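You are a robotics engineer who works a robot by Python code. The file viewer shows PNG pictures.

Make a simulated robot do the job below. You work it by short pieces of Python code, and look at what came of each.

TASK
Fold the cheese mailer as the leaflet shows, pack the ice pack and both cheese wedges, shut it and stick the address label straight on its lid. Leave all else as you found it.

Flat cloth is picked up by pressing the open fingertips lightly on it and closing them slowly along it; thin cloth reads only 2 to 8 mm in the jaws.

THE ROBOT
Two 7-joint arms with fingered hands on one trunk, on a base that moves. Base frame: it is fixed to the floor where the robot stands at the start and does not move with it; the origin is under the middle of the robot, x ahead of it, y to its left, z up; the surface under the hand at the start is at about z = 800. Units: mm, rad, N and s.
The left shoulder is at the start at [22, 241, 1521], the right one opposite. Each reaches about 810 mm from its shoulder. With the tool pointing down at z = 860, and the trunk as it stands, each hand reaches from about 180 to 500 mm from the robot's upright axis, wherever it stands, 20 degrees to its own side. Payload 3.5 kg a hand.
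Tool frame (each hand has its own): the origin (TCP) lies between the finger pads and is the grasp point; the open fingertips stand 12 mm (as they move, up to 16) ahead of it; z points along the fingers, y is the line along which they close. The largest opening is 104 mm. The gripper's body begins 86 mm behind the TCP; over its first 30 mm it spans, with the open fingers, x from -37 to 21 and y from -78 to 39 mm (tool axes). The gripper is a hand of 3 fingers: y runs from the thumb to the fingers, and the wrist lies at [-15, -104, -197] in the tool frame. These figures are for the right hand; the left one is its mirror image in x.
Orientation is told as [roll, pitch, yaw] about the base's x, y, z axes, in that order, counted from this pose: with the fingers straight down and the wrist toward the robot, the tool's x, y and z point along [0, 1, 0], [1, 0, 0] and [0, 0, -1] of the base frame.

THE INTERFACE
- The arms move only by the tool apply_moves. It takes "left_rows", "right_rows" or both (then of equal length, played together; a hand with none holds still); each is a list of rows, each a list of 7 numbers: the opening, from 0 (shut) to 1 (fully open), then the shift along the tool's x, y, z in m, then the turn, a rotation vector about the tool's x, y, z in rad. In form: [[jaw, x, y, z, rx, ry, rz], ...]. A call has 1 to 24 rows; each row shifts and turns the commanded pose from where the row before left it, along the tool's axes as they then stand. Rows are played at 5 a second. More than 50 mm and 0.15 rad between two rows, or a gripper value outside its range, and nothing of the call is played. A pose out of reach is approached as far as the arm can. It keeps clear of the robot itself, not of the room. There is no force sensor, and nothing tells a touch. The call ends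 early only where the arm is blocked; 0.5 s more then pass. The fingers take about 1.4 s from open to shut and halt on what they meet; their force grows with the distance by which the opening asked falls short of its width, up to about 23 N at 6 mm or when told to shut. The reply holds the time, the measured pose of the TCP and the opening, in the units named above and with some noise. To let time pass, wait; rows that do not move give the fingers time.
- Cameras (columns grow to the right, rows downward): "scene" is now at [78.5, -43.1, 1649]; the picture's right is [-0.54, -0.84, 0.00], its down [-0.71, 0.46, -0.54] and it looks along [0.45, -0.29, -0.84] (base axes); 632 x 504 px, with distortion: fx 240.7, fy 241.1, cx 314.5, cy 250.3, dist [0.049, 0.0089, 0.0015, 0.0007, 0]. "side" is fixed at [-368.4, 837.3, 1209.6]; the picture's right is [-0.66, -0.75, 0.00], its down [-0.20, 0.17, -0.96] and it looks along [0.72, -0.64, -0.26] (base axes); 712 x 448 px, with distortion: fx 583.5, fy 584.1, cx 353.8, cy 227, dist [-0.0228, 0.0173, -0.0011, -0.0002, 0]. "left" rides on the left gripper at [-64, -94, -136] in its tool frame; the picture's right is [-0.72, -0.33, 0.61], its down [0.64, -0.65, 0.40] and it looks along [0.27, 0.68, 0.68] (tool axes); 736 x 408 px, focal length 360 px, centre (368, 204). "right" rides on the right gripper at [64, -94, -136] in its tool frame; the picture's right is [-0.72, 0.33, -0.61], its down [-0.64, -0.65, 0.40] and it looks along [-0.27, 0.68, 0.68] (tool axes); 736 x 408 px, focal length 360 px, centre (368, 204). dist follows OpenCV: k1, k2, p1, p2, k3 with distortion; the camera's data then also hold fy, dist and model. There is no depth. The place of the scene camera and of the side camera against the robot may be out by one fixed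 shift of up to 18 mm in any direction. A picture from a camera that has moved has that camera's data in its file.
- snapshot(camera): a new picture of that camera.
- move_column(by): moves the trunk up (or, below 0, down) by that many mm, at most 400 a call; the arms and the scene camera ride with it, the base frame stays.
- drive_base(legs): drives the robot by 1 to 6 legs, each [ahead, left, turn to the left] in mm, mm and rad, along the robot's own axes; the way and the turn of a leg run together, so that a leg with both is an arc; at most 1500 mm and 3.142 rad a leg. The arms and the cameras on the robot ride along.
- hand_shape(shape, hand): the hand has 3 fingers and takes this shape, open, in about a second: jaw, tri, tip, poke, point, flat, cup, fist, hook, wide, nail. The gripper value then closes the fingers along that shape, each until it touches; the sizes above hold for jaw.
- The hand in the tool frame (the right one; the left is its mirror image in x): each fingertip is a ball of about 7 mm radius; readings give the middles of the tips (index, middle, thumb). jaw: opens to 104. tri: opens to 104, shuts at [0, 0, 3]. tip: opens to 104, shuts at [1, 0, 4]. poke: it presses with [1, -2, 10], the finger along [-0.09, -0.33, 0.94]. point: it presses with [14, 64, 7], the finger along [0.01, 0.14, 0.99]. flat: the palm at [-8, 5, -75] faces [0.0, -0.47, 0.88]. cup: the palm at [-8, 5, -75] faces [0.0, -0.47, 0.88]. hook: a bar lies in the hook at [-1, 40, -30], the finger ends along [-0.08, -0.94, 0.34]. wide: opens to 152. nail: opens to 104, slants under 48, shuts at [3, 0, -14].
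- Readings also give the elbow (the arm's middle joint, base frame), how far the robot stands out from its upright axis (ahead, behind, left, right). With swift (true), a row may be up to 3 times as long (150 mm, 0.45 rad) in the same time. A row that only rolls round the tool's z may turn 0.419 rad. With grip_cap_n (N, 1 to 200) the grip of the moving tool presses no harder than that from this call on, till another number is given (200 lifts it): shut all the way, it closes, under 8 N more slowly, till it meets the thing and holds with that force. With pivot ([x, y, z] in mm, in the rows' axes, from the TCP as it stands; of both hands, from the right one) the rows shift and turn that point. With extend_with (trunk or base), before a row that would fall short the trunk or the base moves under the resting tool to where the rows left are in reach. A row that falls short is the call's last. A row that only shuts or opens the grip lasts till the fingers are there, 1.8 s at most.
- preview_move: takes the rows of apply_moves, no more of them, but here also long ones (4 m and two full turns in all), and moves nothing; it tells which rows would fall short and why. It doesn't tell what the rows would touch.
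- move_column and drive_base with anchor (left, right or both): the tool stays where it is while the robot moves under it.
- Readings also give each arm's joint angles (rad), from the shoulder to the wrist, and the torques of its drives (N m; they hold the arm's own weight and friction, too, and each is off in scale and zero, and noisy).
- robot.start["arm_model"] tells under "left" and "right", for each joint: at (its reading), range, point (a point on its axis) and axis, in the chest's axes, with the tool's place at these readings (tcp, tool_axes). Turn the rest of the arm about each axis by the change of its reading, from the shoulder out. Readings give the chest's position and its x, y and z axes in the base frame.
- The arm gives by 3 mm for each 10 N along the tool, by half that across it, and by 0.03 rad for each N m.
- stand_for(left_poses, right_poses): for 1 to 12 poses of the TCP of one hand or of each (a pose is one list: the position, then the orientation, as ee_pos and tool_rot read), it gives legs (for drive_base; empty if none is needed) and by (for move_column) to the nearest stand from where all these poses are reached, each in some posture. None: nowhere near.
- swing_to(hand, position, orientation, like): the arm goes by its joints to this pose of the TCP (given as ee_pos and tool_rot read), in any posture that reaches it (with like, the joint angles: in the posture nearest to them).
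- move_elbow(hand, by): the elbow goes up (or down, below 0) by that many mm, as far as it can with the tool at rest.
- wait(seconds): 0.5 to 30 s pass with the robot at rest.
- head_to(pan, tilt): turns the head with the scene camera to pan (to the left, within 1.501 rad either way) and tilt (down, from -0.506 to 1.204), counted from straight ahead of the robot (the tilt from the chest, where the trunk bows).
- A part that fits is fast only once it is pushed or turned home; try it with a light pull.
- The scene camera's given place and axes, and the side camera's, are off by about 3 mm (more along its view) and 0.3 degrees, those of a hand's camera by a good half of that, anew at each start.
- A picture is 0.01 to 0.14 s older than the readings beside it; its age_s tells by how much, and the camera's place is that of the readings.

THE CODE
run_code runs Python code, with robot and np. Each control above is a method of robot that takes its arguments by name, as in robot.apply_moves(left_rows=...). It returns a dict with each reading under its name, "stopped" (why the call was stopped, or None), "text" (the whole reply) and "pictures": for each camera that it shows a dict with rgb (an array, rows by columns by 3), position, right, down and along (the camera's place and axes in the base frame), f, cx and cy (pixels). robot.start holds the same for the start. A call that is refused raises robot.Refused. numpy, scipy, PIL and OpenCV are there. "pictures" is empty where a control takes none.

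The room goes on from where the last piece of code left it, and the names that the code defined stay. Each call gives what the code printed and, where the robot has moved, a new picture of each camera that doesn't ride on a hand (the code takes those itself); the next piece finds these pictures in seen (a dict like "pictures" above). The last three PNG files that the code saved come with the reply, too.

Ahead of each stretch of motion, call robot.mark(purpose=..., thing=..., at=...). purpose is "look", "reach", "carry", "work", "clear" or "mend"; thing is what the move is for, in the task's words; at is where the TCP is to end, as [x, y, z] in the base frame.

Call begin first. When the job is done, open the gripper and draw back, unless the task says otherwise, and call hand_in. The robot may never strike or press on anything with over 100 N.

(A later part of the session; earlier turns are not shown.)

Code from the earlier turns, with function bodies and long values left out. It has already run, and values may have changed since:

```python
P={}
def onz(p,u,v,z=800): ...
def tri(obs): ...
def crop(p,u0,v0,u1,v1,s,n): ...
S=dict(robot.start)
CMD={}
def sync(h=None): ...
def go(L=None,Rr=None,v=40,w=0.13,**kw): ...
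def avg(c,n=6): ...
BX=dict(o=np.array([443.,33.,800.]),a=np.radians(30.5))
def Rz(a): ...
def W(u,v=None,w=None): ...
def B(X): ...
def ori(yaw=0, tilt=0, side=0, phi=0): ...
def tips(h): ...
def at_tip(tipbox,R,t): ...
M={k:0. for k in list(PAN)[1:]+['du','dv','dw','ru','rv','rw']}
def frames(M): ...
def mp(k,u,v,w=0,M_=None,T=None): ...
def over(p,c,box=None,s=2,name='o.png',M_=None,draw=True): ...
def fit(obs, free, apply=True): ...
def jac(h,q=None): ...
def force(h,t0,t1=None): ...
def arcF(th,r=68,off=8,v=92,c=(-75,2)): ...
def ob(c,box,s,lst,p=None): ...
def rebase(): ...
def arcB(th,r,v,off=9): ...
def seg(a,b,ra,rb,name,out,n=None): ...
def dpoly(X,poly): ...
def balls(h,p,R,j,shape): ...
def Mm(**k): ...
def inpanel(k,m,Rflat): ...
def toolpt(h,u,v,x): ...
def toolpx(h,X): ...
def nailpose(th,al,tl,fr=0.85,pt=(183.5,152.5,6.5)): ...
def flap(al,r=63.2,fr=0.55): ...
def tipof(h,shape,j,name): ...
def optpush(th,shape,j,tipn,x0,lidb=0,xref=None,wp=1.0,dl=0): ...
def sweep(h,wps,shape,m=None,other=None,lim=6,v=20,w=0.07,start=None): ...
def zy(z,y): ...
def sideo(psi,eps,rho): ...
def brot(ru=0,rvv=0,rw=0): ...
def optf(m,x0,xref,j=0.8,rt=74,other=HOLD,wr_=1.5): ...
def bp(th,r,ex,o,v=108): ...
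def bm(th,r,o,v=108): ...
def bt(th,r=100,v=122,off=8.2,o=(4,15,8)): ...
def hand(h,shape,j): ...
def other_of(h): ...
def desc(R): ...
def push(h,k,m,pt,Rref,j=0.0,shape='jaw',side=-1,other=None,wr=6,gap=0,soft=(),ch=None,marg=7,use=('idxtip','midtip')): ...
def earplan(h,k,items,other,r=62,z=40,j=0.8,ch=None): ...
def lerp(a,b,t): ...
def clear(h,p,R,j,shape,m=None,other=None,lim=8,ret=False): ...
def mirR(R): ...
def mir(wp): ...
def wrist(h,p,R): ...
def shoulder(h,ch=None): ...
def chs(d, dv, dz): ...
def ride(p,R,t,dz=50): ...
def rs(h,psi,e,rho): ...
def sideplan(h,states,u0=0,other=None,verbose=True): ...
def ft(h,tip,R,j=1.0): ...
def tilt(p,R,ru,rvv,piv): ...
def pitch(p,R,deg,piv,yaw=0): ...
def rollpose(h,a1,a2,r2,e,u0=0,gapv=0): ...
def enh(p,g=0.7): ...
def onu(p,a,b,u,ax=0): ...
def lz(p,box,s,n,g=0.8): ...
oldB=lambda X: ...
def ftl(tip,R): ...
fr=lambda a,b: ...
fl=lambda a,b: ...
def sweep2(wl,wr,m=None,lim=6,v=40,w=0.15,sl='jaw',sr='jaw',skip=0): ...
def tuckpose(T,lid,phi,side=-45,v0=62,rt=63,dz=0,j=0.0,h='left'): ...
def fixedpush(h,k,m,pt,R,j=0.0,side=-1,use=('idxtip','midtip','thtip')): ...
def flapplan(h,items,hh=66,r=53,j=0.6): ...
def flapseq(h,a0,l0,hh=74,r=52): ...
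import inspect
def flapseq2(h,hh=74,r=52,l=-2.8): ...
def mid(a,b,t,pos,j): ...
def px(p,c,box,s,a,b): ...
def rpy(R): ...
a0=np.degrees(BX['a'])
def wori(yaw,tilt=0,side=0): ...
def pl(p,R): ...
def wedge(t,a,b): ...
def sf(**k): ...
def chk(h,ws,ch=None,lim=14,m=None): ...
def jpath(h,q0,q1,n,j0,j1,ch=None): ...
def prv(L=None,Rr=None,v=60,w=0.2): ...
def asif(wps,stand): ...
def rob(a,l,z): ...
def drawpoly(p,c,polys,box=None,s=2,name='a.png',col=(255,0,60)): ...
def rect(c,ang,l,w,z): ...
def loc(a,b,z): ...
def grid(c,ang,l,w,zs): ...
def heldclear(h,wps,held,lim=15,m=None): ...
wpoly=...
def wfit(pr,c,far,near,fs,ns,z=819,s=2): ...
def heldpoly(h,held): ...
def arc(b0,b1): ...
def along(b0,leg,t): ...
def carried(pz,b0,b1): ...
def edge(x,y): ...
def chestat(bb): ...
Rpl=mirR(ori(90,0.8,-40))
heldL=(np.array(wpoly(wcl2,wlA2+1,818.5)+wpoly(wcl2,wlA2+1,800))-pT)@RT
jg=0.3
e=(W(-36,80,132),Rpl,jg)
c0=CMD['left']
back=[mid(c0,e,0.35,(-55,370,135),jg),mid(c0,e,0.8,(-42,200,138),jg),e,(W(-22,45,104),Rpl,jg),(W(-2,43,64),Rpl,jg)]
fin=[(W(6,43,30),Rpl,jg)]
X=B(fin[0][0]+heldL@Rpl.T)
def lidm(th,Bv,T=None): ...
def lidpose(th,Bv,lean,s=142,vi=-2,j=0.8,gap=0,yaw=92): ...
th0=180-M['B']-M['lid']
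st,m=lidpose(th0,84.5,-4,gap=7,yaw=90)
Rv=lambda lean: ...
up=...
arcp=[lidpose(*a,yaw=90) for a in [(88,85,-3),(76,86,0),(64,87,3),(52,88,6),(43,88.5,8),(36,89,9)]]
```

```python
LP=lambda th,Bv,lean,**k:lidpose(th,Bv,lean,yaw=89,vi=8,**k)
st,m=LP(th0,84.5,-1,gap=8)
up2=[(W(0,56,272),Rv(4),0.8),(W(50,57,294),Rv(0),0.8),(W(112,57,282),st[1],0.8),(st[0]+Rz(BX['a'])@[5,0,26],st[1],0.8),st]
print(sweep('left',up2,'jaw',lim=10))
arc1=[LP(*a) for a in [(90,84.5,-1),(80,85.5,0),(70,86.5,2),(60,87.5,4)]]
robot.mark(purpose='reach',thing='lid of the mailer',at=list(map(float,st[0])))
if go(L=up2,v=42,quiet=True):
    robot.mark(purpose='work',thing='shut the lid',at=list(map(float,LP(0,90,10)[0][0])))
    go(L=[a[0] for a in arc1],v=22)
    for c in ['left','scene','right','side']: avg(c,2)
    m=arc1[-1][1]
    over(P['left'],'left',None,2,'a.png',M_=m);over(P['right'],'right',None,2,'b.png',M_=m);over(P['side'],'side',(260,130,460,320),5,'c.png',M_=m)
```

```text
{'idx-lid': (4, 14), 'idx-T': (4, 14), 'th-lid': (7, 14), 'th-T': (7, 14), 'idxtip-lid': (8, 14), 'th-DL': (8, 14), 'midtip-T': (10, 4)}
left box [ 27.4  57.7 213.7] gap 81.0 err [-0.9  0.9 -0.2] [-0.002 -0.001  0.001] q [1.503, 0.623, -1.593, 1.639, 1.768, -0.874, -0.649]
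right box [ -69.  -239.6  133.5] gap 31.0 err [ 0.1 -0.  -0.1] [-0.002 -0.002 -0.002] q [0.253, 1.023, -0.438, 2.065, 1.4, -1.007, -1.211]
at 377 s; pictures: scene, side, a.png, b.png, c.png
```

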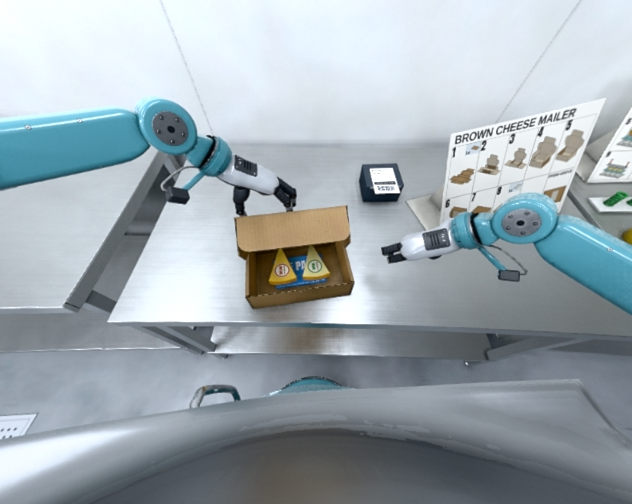

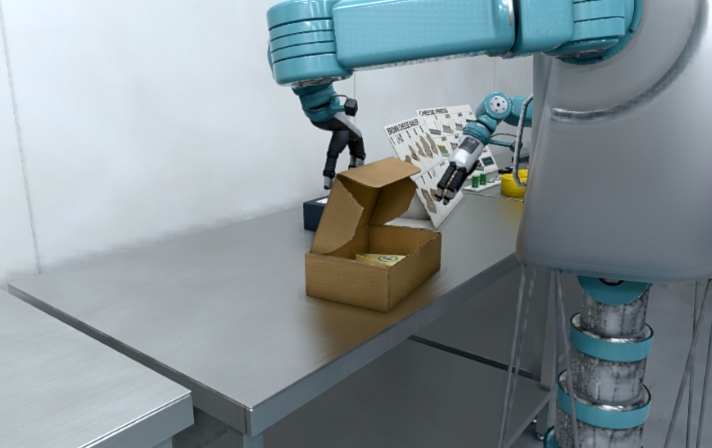

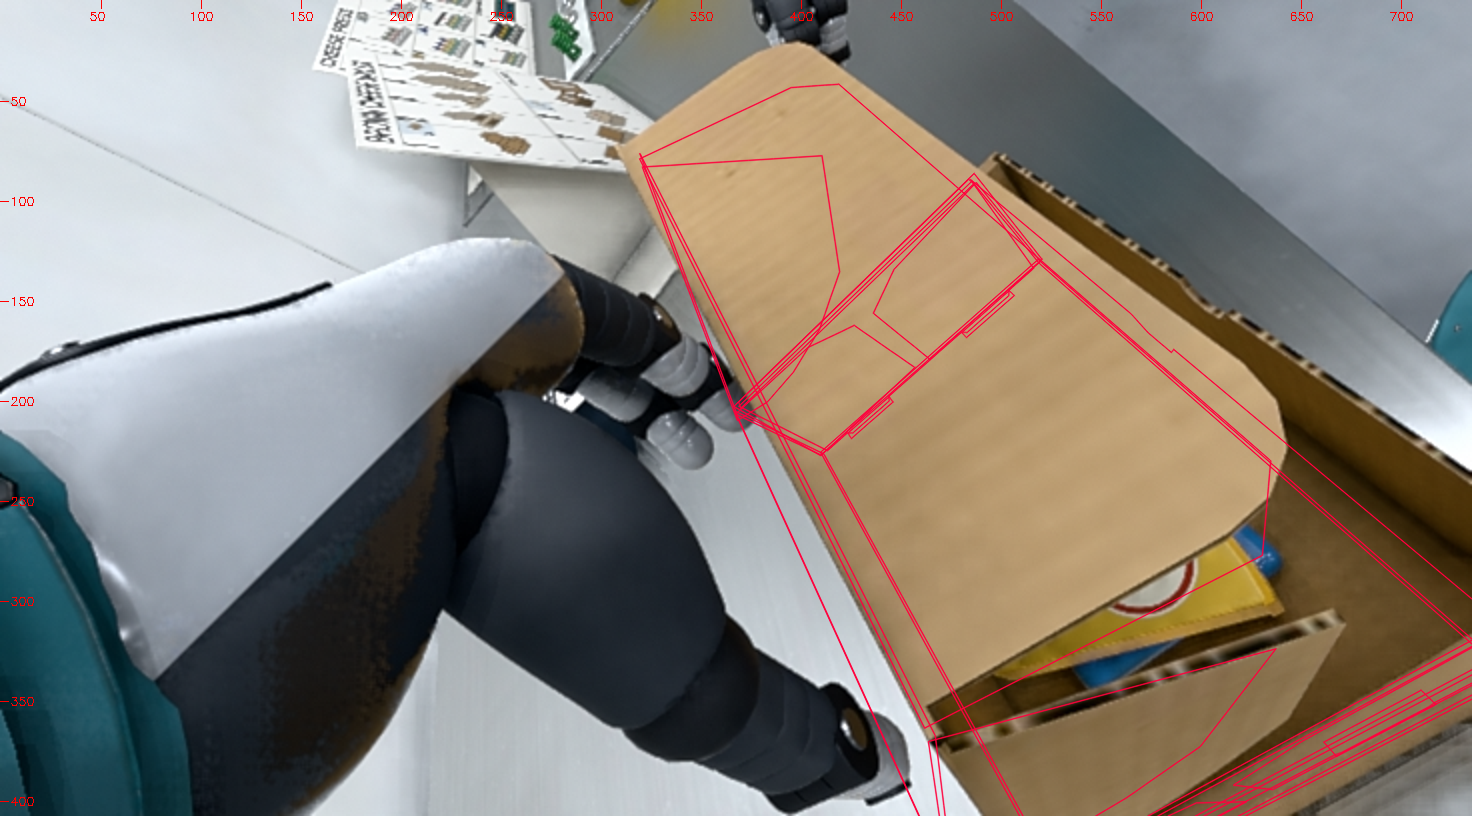

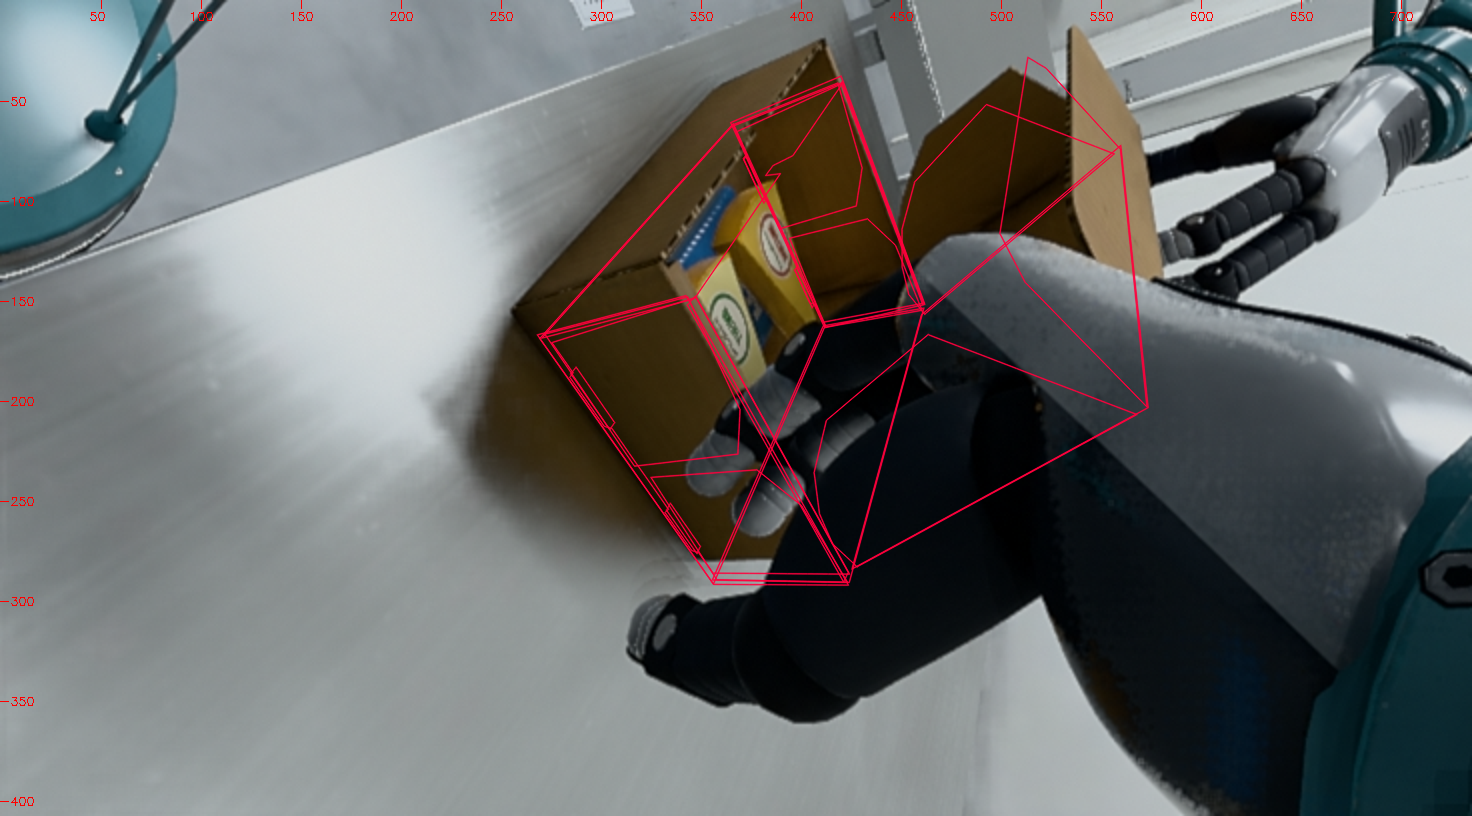

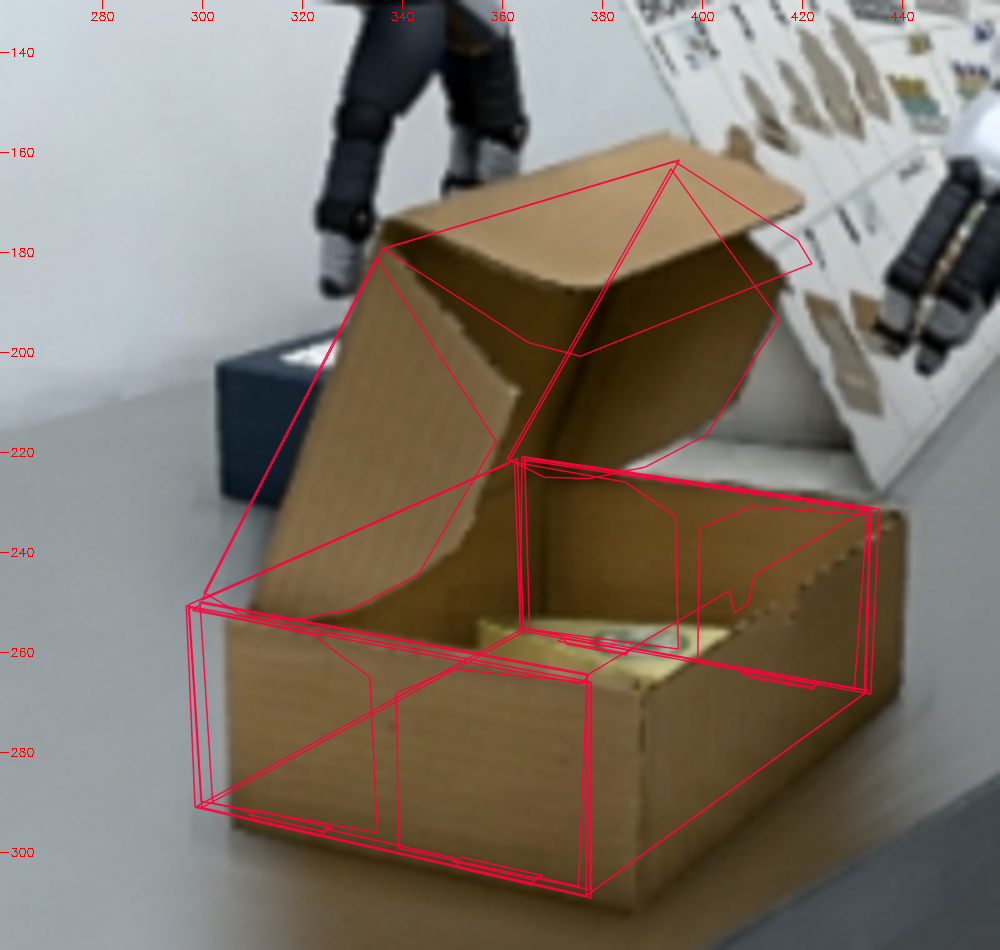

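```python
o=ob('right',(0,0),2,[('base',-84,-126.5,513,312),('F',-166,-124.5,664,263),('F',-166,124.5,825,39),('base',-84,126.5,716,88),('DL',297,189,1011,67),('T',406,98,1073,27),('base',84,-126.5,706,559)])
o+=ob('left',(0,0),2,[('F',-166,-124.5,995,155),('lid',328,-116,620,146),('lid',328,116,925,712),('DL',297,189,1338,620),('T',406,-98,808,43),('T',392,112,1228,540)])
M.update(B=89,lid=20,du=-20)
fit(o,['du','dv','rw','B','lid','DL','T','F'])
print(180-M['B']-M['lid']);Rk,tk=frames(M)['lid'];print((tips('left')-tk)@Rk-[164.5,0,0])
over(P['left'],'left',None,2,'a.png');over(P['right'],'right',(200,0,736,300),2.7,'b.png');over(P['scene'],'scene',(190,150,410,330),5,'c.png')
```

```text
{'du': -20.6, 'dv': -1.2, 'rw': 1.8, 'B': 86.4, 'lid': 26.2, 'DL': 82.8, 'T': 85.2, 'F': 89.5} [[-0.4, -0.1], [1.6, -0.2], [0.4, 1.1], [-0.7, 0.9], [-0.3, 2.4], [-4.8, 1.3], [-2.9, 1.4], [0.4, -4.0], [-2.6, -0.4], [-0.8, 1.7], [0.2, -0.1], [-0.8, 0.3], [20.9, -25.5]]
67.39498215635557
[[134.80410858   9.6932539   -6.64944262]
 [130.74140717   9.50007227 -23.42880905]
 [131.91574278 107.01974236 -12.25854129]]
at 377 s; pictures: a.png, b.png, c.png
```

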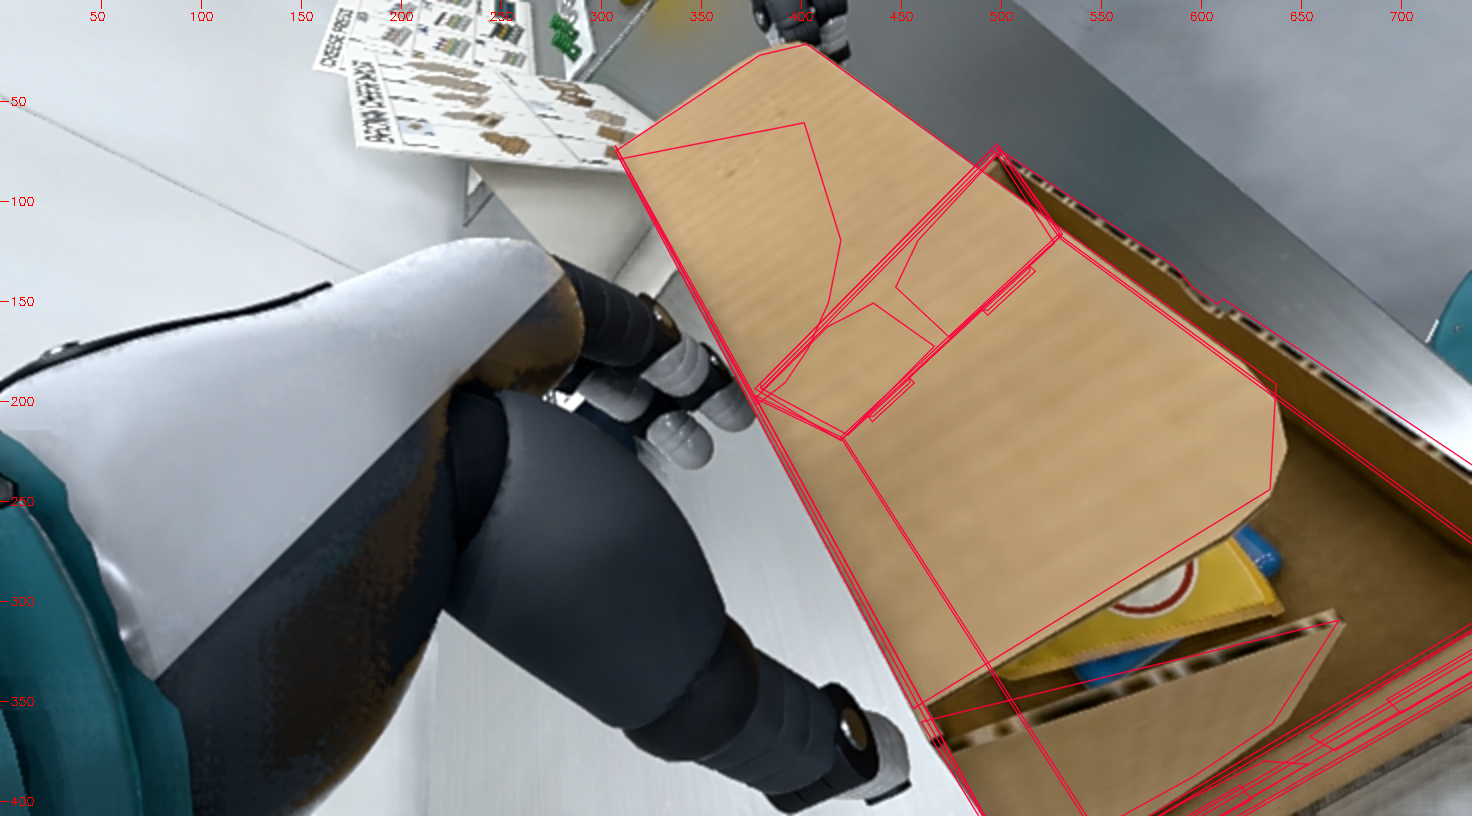

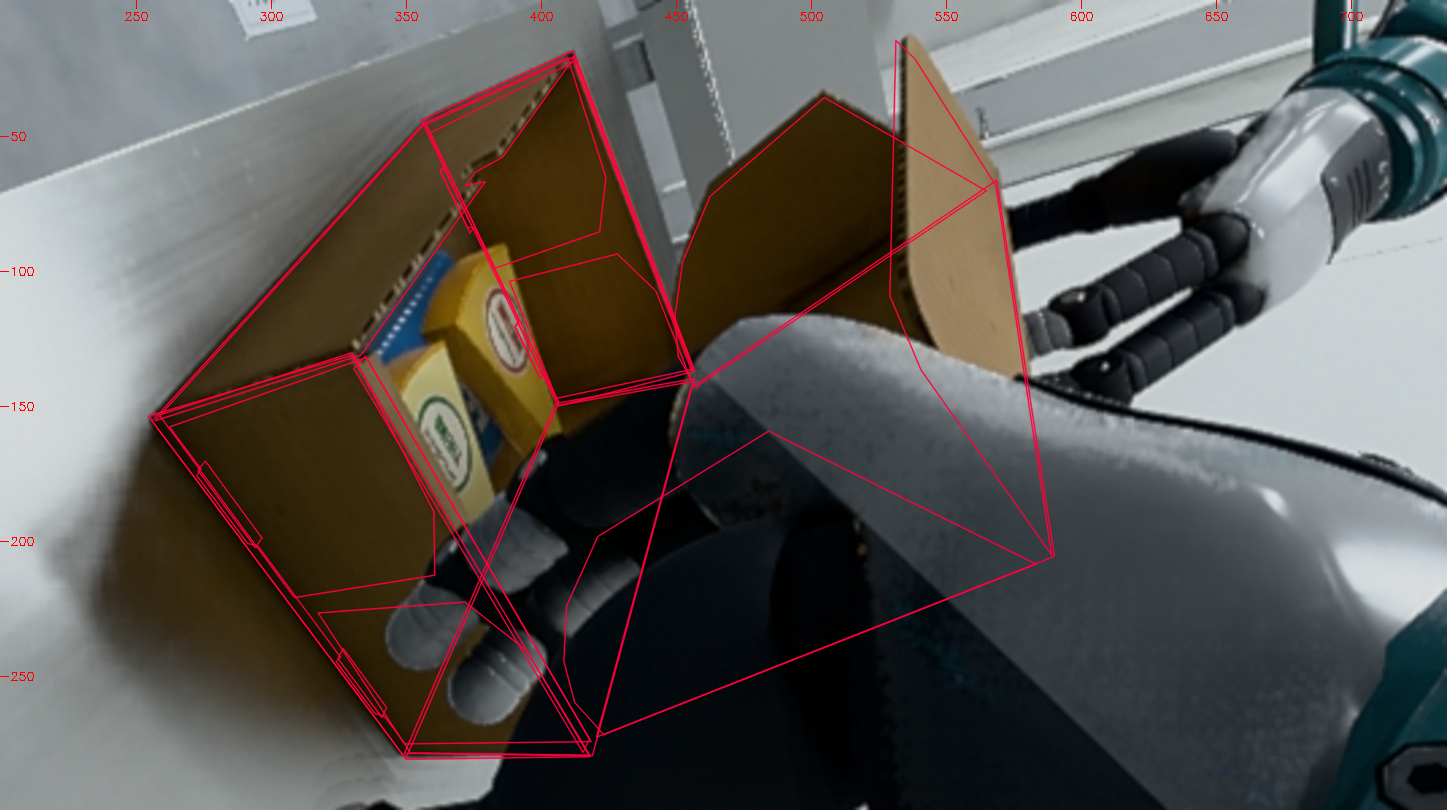

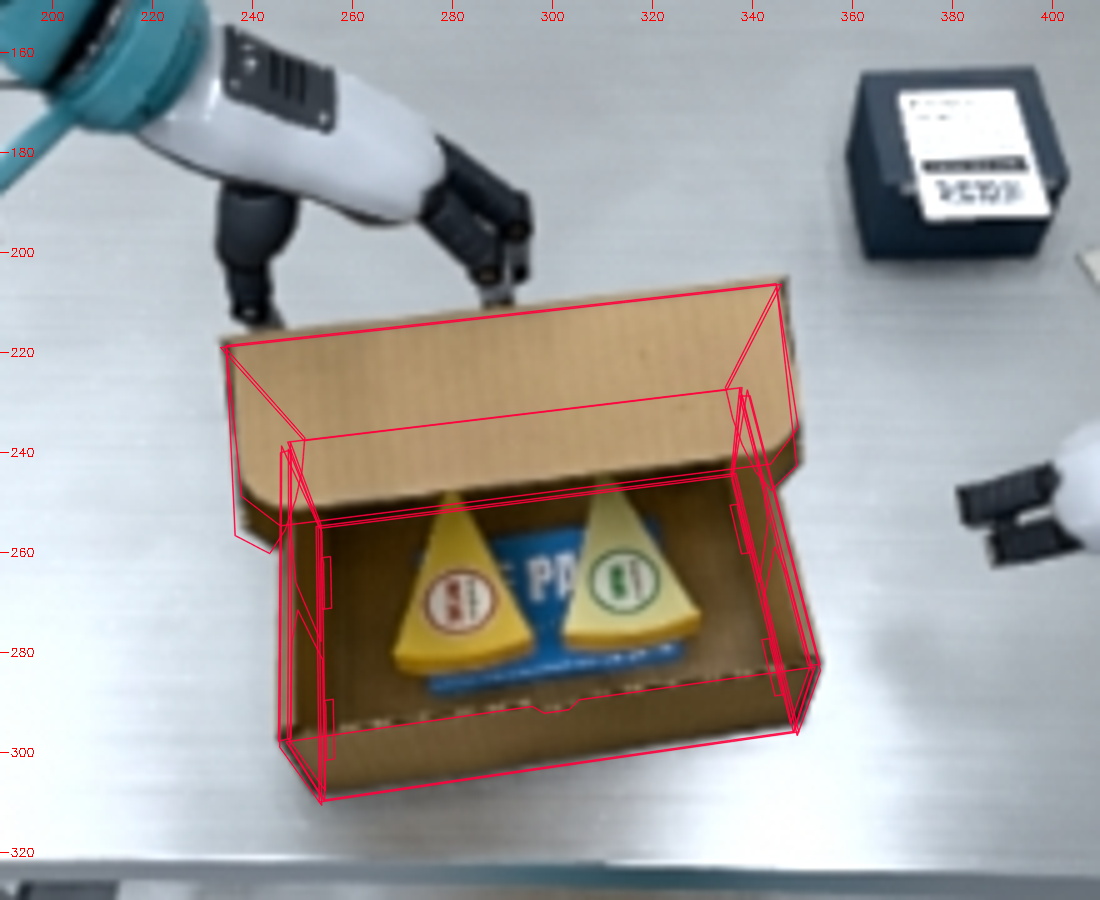

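```python
for c in ['left','scene','right','side']: avg(c,6)
X,e=tri([px(P['left'],'left',(0,0),2,1338,620),px(P['right'],'right',(0,0),2,1011,67)]);T=frames(M);print((B(X)-T['base'][1])@T['base'][0],e)
X,e=tri([px(P['left'],'left',(0,0),2,1290,700),px(P['right'],'right',(0,0),2,927,134)]);print((B(X)-T['base'][1])@T['base'][0],e)
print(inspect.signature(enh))
crop(P['left'],440,260,736,408,5,'a.png');crop(P['side'],295,190,400,280,12,'b.png');crop(P['right'],400,10,560,150,7,'c.png')
```

```text
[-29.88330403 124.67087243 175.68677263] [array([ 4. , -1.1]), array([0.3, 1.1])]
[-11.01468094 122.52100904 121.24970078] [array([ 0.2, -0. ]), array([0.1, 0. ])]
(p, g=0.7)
at 377 s; pictures: a.png, b.png, c.png
```

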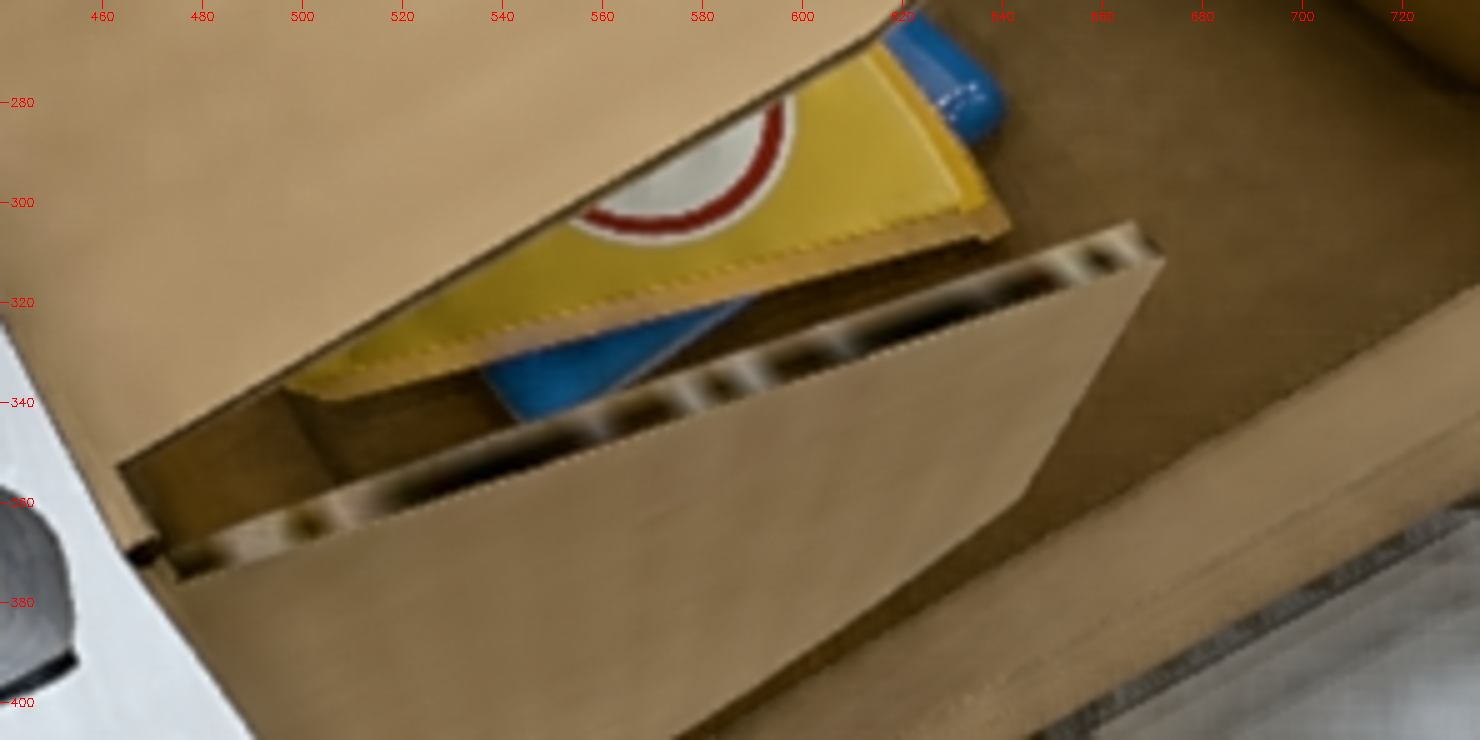

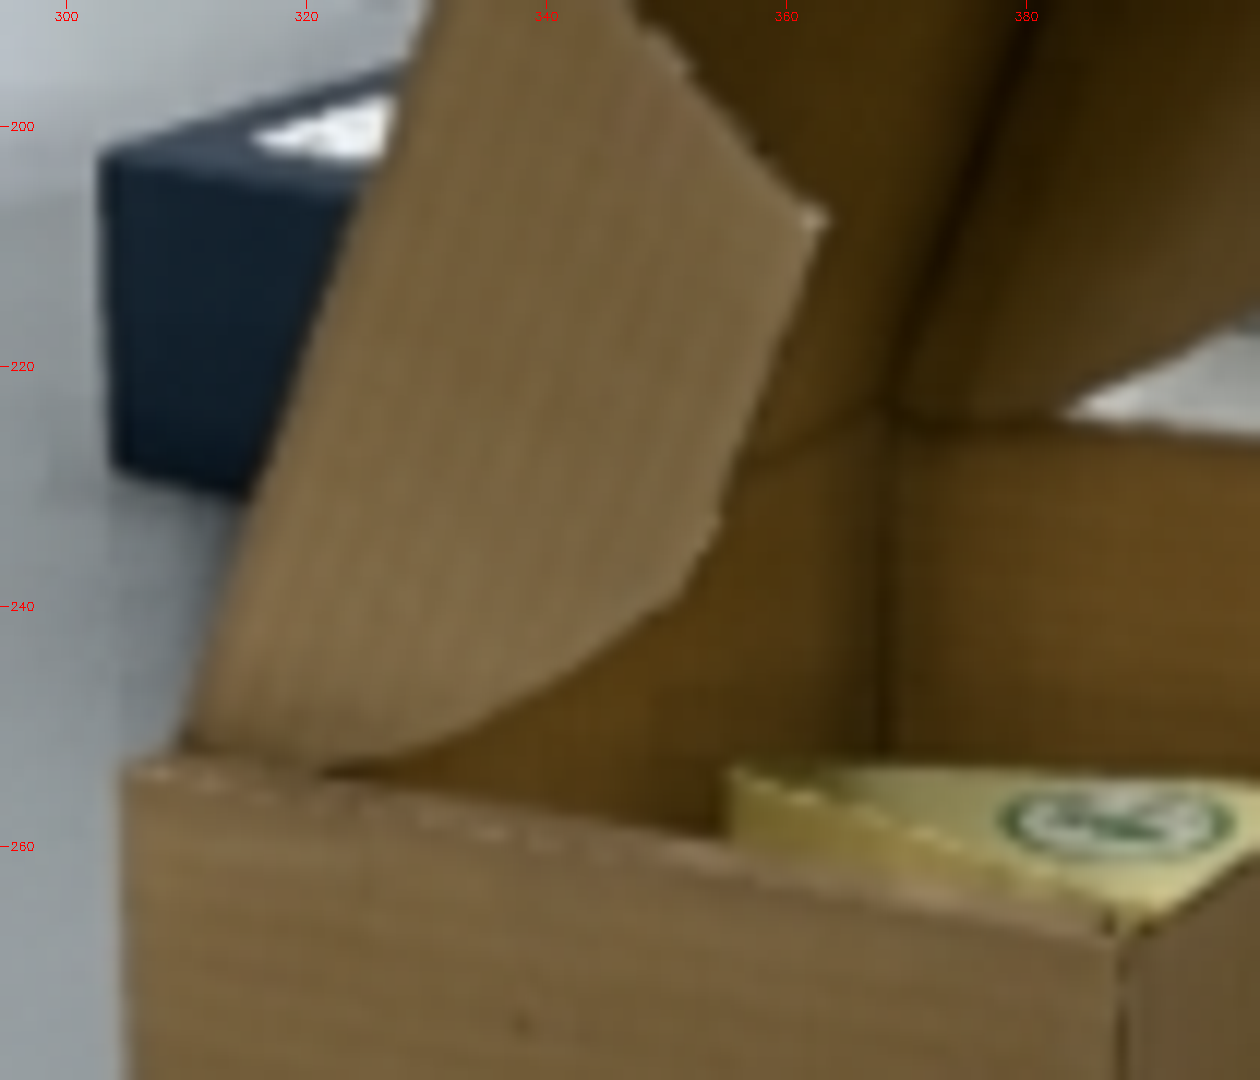

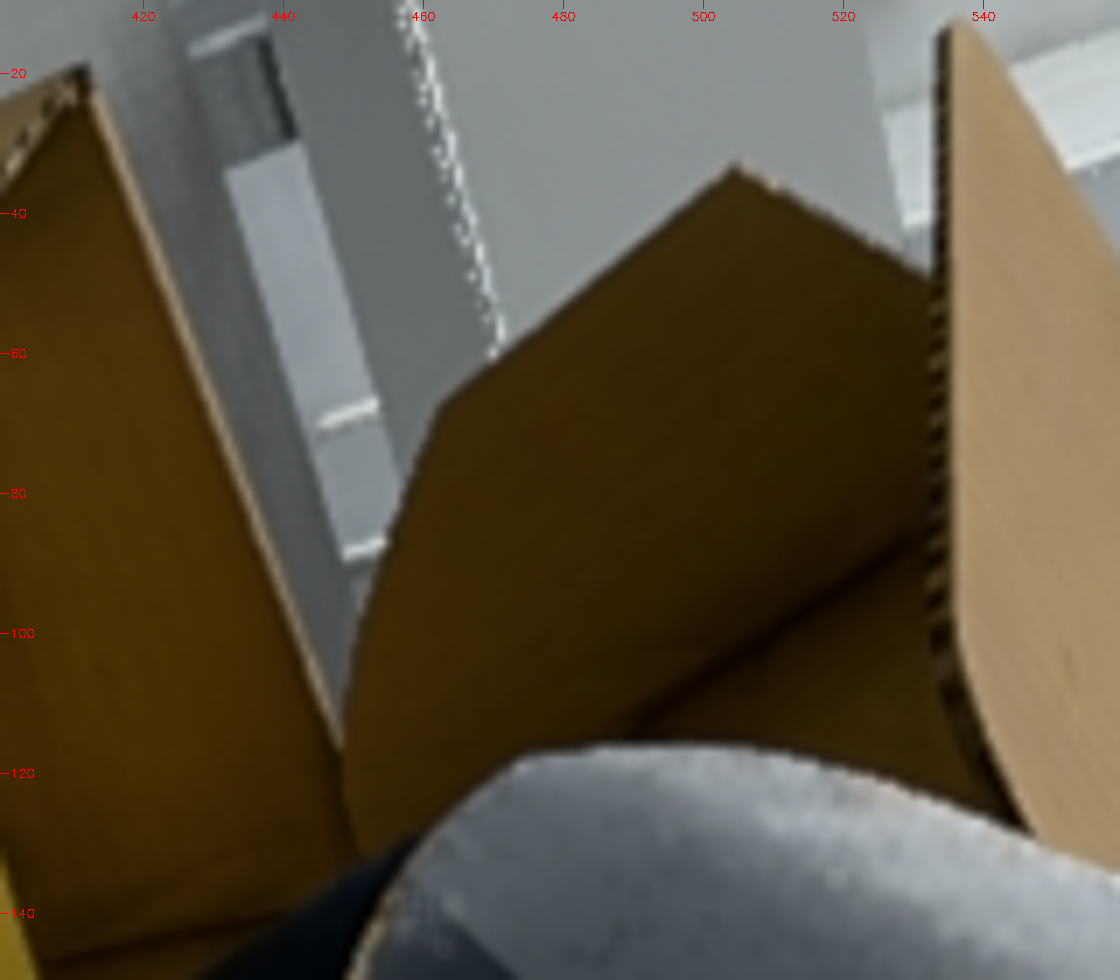

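```python
for a,b_ in [(720,735),(1100,512),(1472,290)]:
    X=onz(*px(P['left'],'left',(440,260),5,a,b_),885);print('rim inner',np.round((B(X)-T['base'][1])@T['base'][0],1))
for a,b_ in [(1030,735),(1460,505)]:
    X=onz(*px(P['left'],'left',(440,260),5,a,b_),885);print('rim outer',np.round((B(X)-T['base'][1])@T['base'][0],1))
fit(o[:-1],['du','dv','rw','B','lid','DL','T','F']);rebase()
Rk,tk=frames(M)['lid'];print(180-M['B']-M['lid'],(tips('left')-tk)@Rk-[164.5,0,0])
th1=180-M['B']-M['lid']
LP=lambda th,Bv,lean,s:lidpose(th,Bv,lean,s=s,yaw=88.5,vi=9,gap=-1)
print(np.round(B(LP(th1,M['B'],4,134.5)[0][0]),1),np.round(B(CMD['left'][0]),1))
arc2=[LP(60,87,5,132),LP(51,87.5,6,129)]
go(L=[a[0]+(2,) for a in arc2])
for c in ['left','scene','right','side']: avg(c,3)
m=arc2[-1][1]
over(P['left'],'left',None,2,'a.png',M_=m);over(P['right'],'right',(200,0,736,300),2.7,'b.png',M_=m);over(P['side'],'side',(280,150,460,320),6,'c.png',M_=m,draw=False)
```

```text
rim inner [ 37.  124.6  82. ]
rim inner [-10.3 124.7  82. ]
rim inner [-50.8 124.6  82. ]
rim outer [ 10.3 137.7  82. ]
rim outer [-35.1 138.3  82. ]
{'du': -20.7, 'dv': -1.3, 'rw': 1.9, 'B': 86.1, 'lid': 26.7, 'DL': 82.7, 'T': 84.3, 'F': 89.4} [[-0.5, 0.1], [1.4, -0.1], [0.2, 0.8], [-0.9, 0.7], [-0.8, 2.4], [-4.2, 0.5], [-2.9, 1.4], [0.3, -4.2], [-2.4, -0.2], [0.3, 0.9], [0.6, -0.4], [-1.1, -0.8]]
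[416.13078006  62.09974682 800.        ] 20.00882043116326
67.20699837819821 [[134.92578975   9.75141512  -6.82647011]
 [130.80818326   9.53159222 -23.59211935]
 [131.9601307  107.06795993 -12.56624118]]
[ 48.3  57.8 213.5] [ 50.9  56.4 213.9]
left box [ 15.3  57.2 191.8] gap 82.7 err [-0.8 -0.6 -0. ] [-0.006 -0.002 -0.001] q [1.501, 0.689, -1.686, 1.833, 1.571, -0.744, -0.426]
right box [ -56.4 -236.5  133.6] gap 31.0 err [0. 0. 0.] [-0.002 -0.002 -0.002] q [0.253, 1.023, -0.438, 2.065, 1.4, -1.007, -1.211]
at 378 s; pictures: scene, side, a.png, b.png, c.png
```

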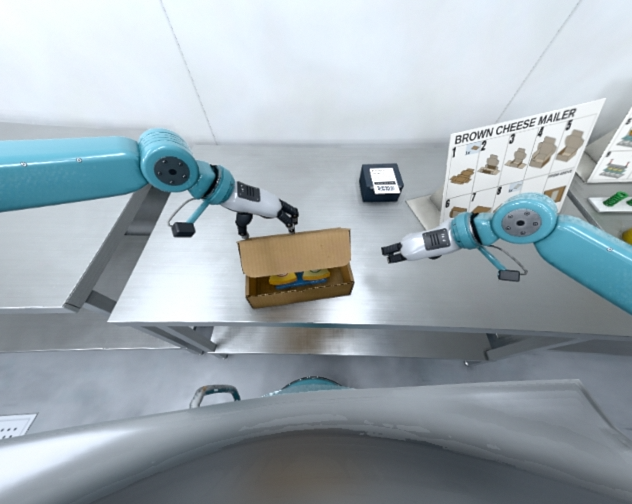

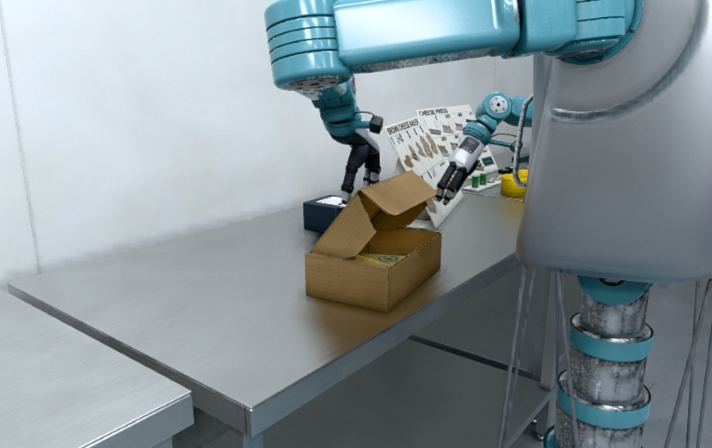

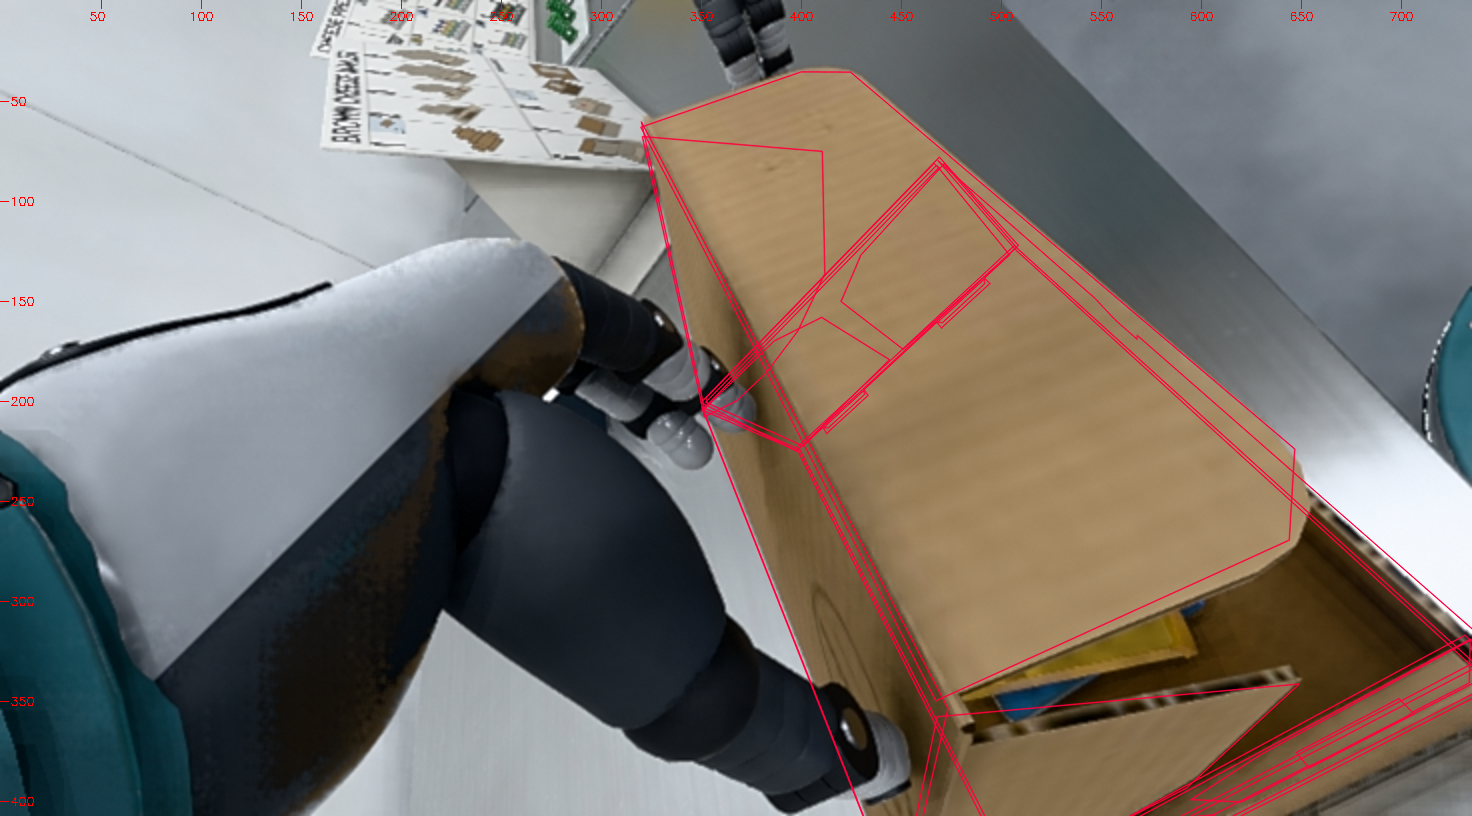

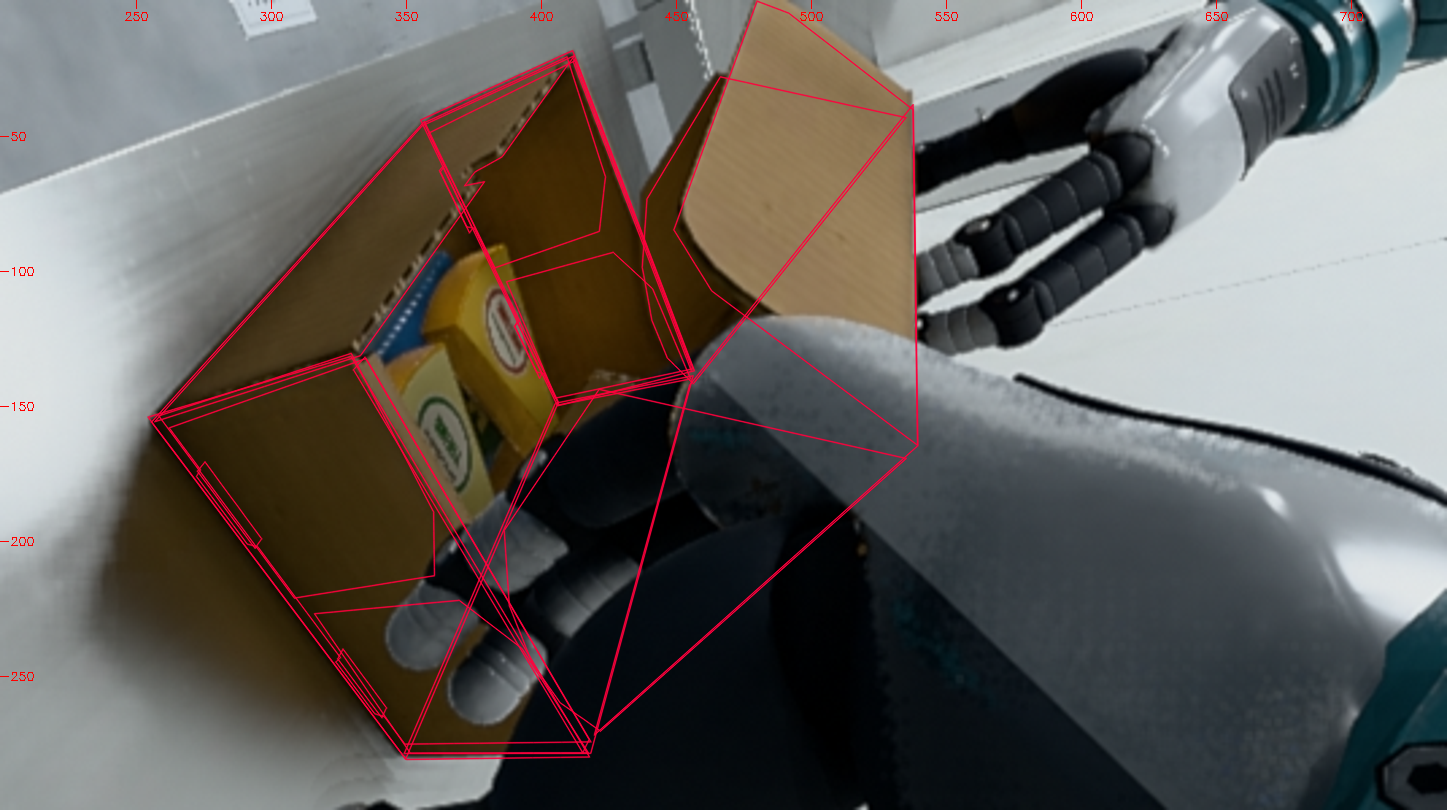

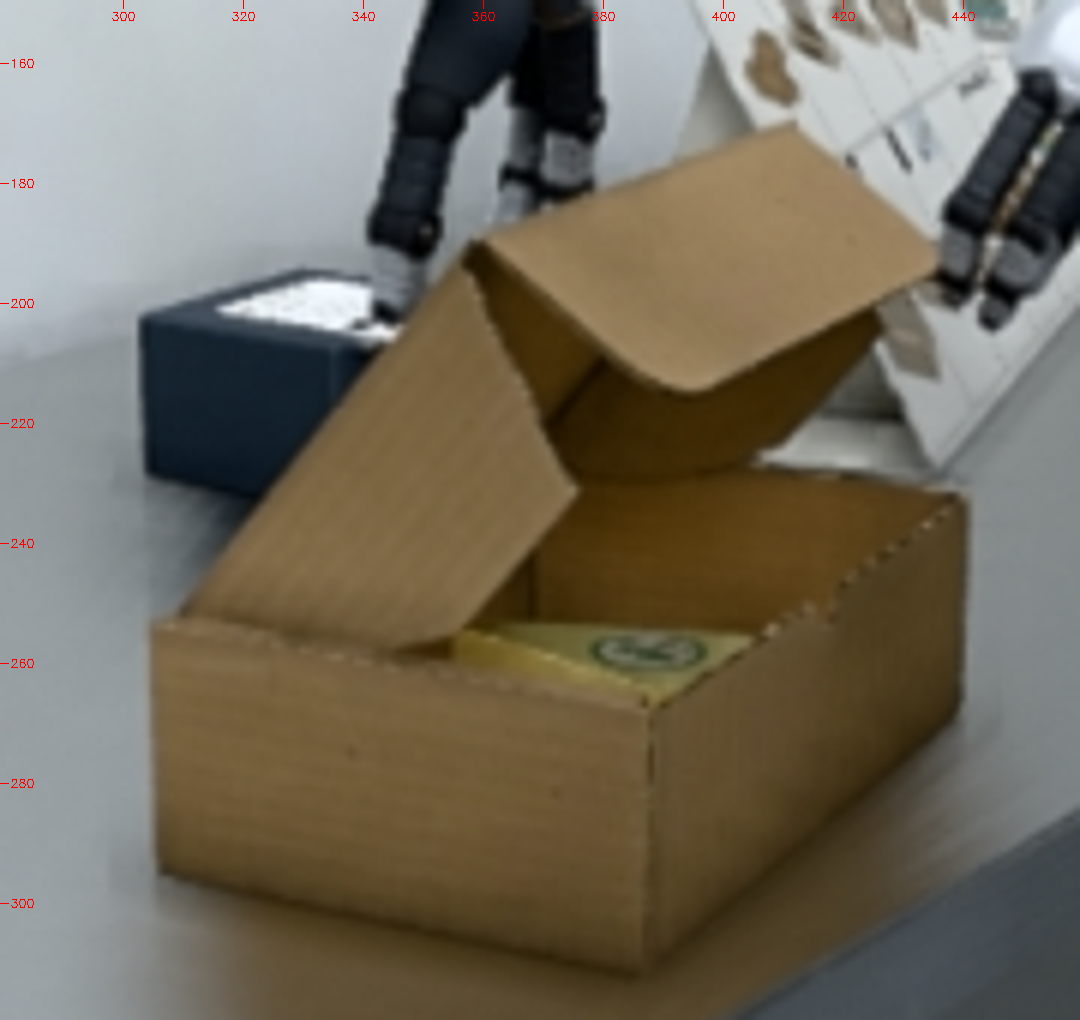

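```python
M.update(B=87.5,lid=180-51-87.5,DL=86,T=85)
Rt=ori(90,0,-14);jt=0.25
def TP(th,Bv,Tv,d=43,gap=0,vv=-22):
    m=lidm(th,Bv,Tv);c=mp('T',328+d,vv,-(8+gap),m);return (W(c)-Rt@[-11,52*jt+7,3.8],Rt,jt),m
seq=[(43,88,85,30,126.5),(37,88,85,4,125),(34.5,88,95,0,124.5),(32,88,105,-1,124),(27,88,106,-1,123),(22,88,102,-1,122)]
WLs=[];WRs=[]
for th,Bv,Tv,g,s in seq:
    wr_,m=TP(th,Bv,Tv,gap=g);wl_,_=LP(th,Bv,7,s);WLs.append(wl_);WRs.append(wr_)
    print(th,Tv,'tip',np.round(mp('T',406,0,0,m)),'R',np.round(B(wr_[0])),clear('right',*wr_,'jaw',m,('left',)+wl_+('jaw',),lim=10),'L',np.round(B(wl_[0])),clear('left',*wl_,'jaw',m,lim=4))
ap=[(W(-100,-165,150),ori(90,0,-18),0.28),(W(-112,-85,165),Rt,jt)]
print(sweep('right',ap+WRs[:1],'jaw',m=lidm(45,88),lim=20,other=other_of('right')))
chk('right',ap+WRs,lim=-100)
prv([CMD['left'],CMD['left']]+WLs,ap+WRs,200,1)
```

```text
43 85 tip [-91.   0. 143.] R [-102.  -42.  195.] {} L [  3.  58. 179.] {'idxtip-lid': -1, 'thtip-lid': 2}
37 85 tip [-96.   0. 124.] R [-93. -42. 159.] {'midtip-T': 4} L [ -5.  58. 168.] {'idxtip-lid': -1, 'thtip-lid': 1}
34.5 95 tip [-86.   0. 108.] R [-88. -42. 144.] {'midtip-T': 0, 'mid-T': 5, 'thtip-T': 9} L [ -8.  58. 164.] {'idxtip-lid': -1, 'thtip-lid': 1}
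32 105 tip [-75.   0.  96.] R [-83. -42. 132.] {'midtip-T': -1, 'mid-T': 3, 'thtip-T': 9} L [-10.  58. 159.] {'idxtip-lid': -1, 'thtip-lid': 1}
27 106 tip [-74.   0.  81.] R [-86. -42. 118.] {'midtip-T': -1, 'mid-T': 2, 'thtip-T': 10} L [-15.  58. 149.] {'idxtip-lid': -1, 'thtip-lid': 1}
22 102 tip [-78.   0.  68.] R [-91. -42. 105.] {'midtip-T': -1, 'mid-T': 2, 'thtip-F': 10, 'thtip-T': 10} L [-19.  58. 139.] {'idxtip-lid': -1, 'thtip-lid': 1}
{'midtip-T': (4, 6), 'mid-T': (8, 6), 'idxtip-T': (16, 7), 'idx-T': (18, 6), 'thtip-T': (20, 9)}
right 2 [-100. -165.  150.] [ 0.3   0.93 -0.54  2.28  1.2  -1.13 -0.89] 0 0.0 {}
right 5 [-112.  -85.  165.] [ 0.46  0.67 -0.71  2.32  1.02 -1.34 -0.63] 0 0.0 {}
right 7 [-102.  -42.  195.] [ 0.6   0.51 -0.77  2.3   0.97 -1.47 -0.5 ] 0 0.0 {}
right 8 [-93. -42. 159.] [ 0.54  0.52 -0.8   2.21  0.93 -1.37 -0.59] 0 0.0 {}
right 9 [-88. -42. 144.] [ 0.52  0.52 -0.81  2.17  0.91 -1.33 -0.63] 0 0.0 {}
right 10 [-83. -42. 132.] [ 0.51  0.52 -0.82  2.13  0.91 -1.3  -0.66] 0 0.0 {}
right 11 [-86. -42. 118.] [ 0.48  0.52 -0.83  2.11  0.89 -1.27 -0.68] 0 0.0 {}
right 12 [-91. -42. 105.] [ 0.45  0.53 -0.84  2.1   0.87 -1.24 -0.7 ] 0 0.0 {}
8 every row is in reach
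at 378 s; pictures: scene, side
```

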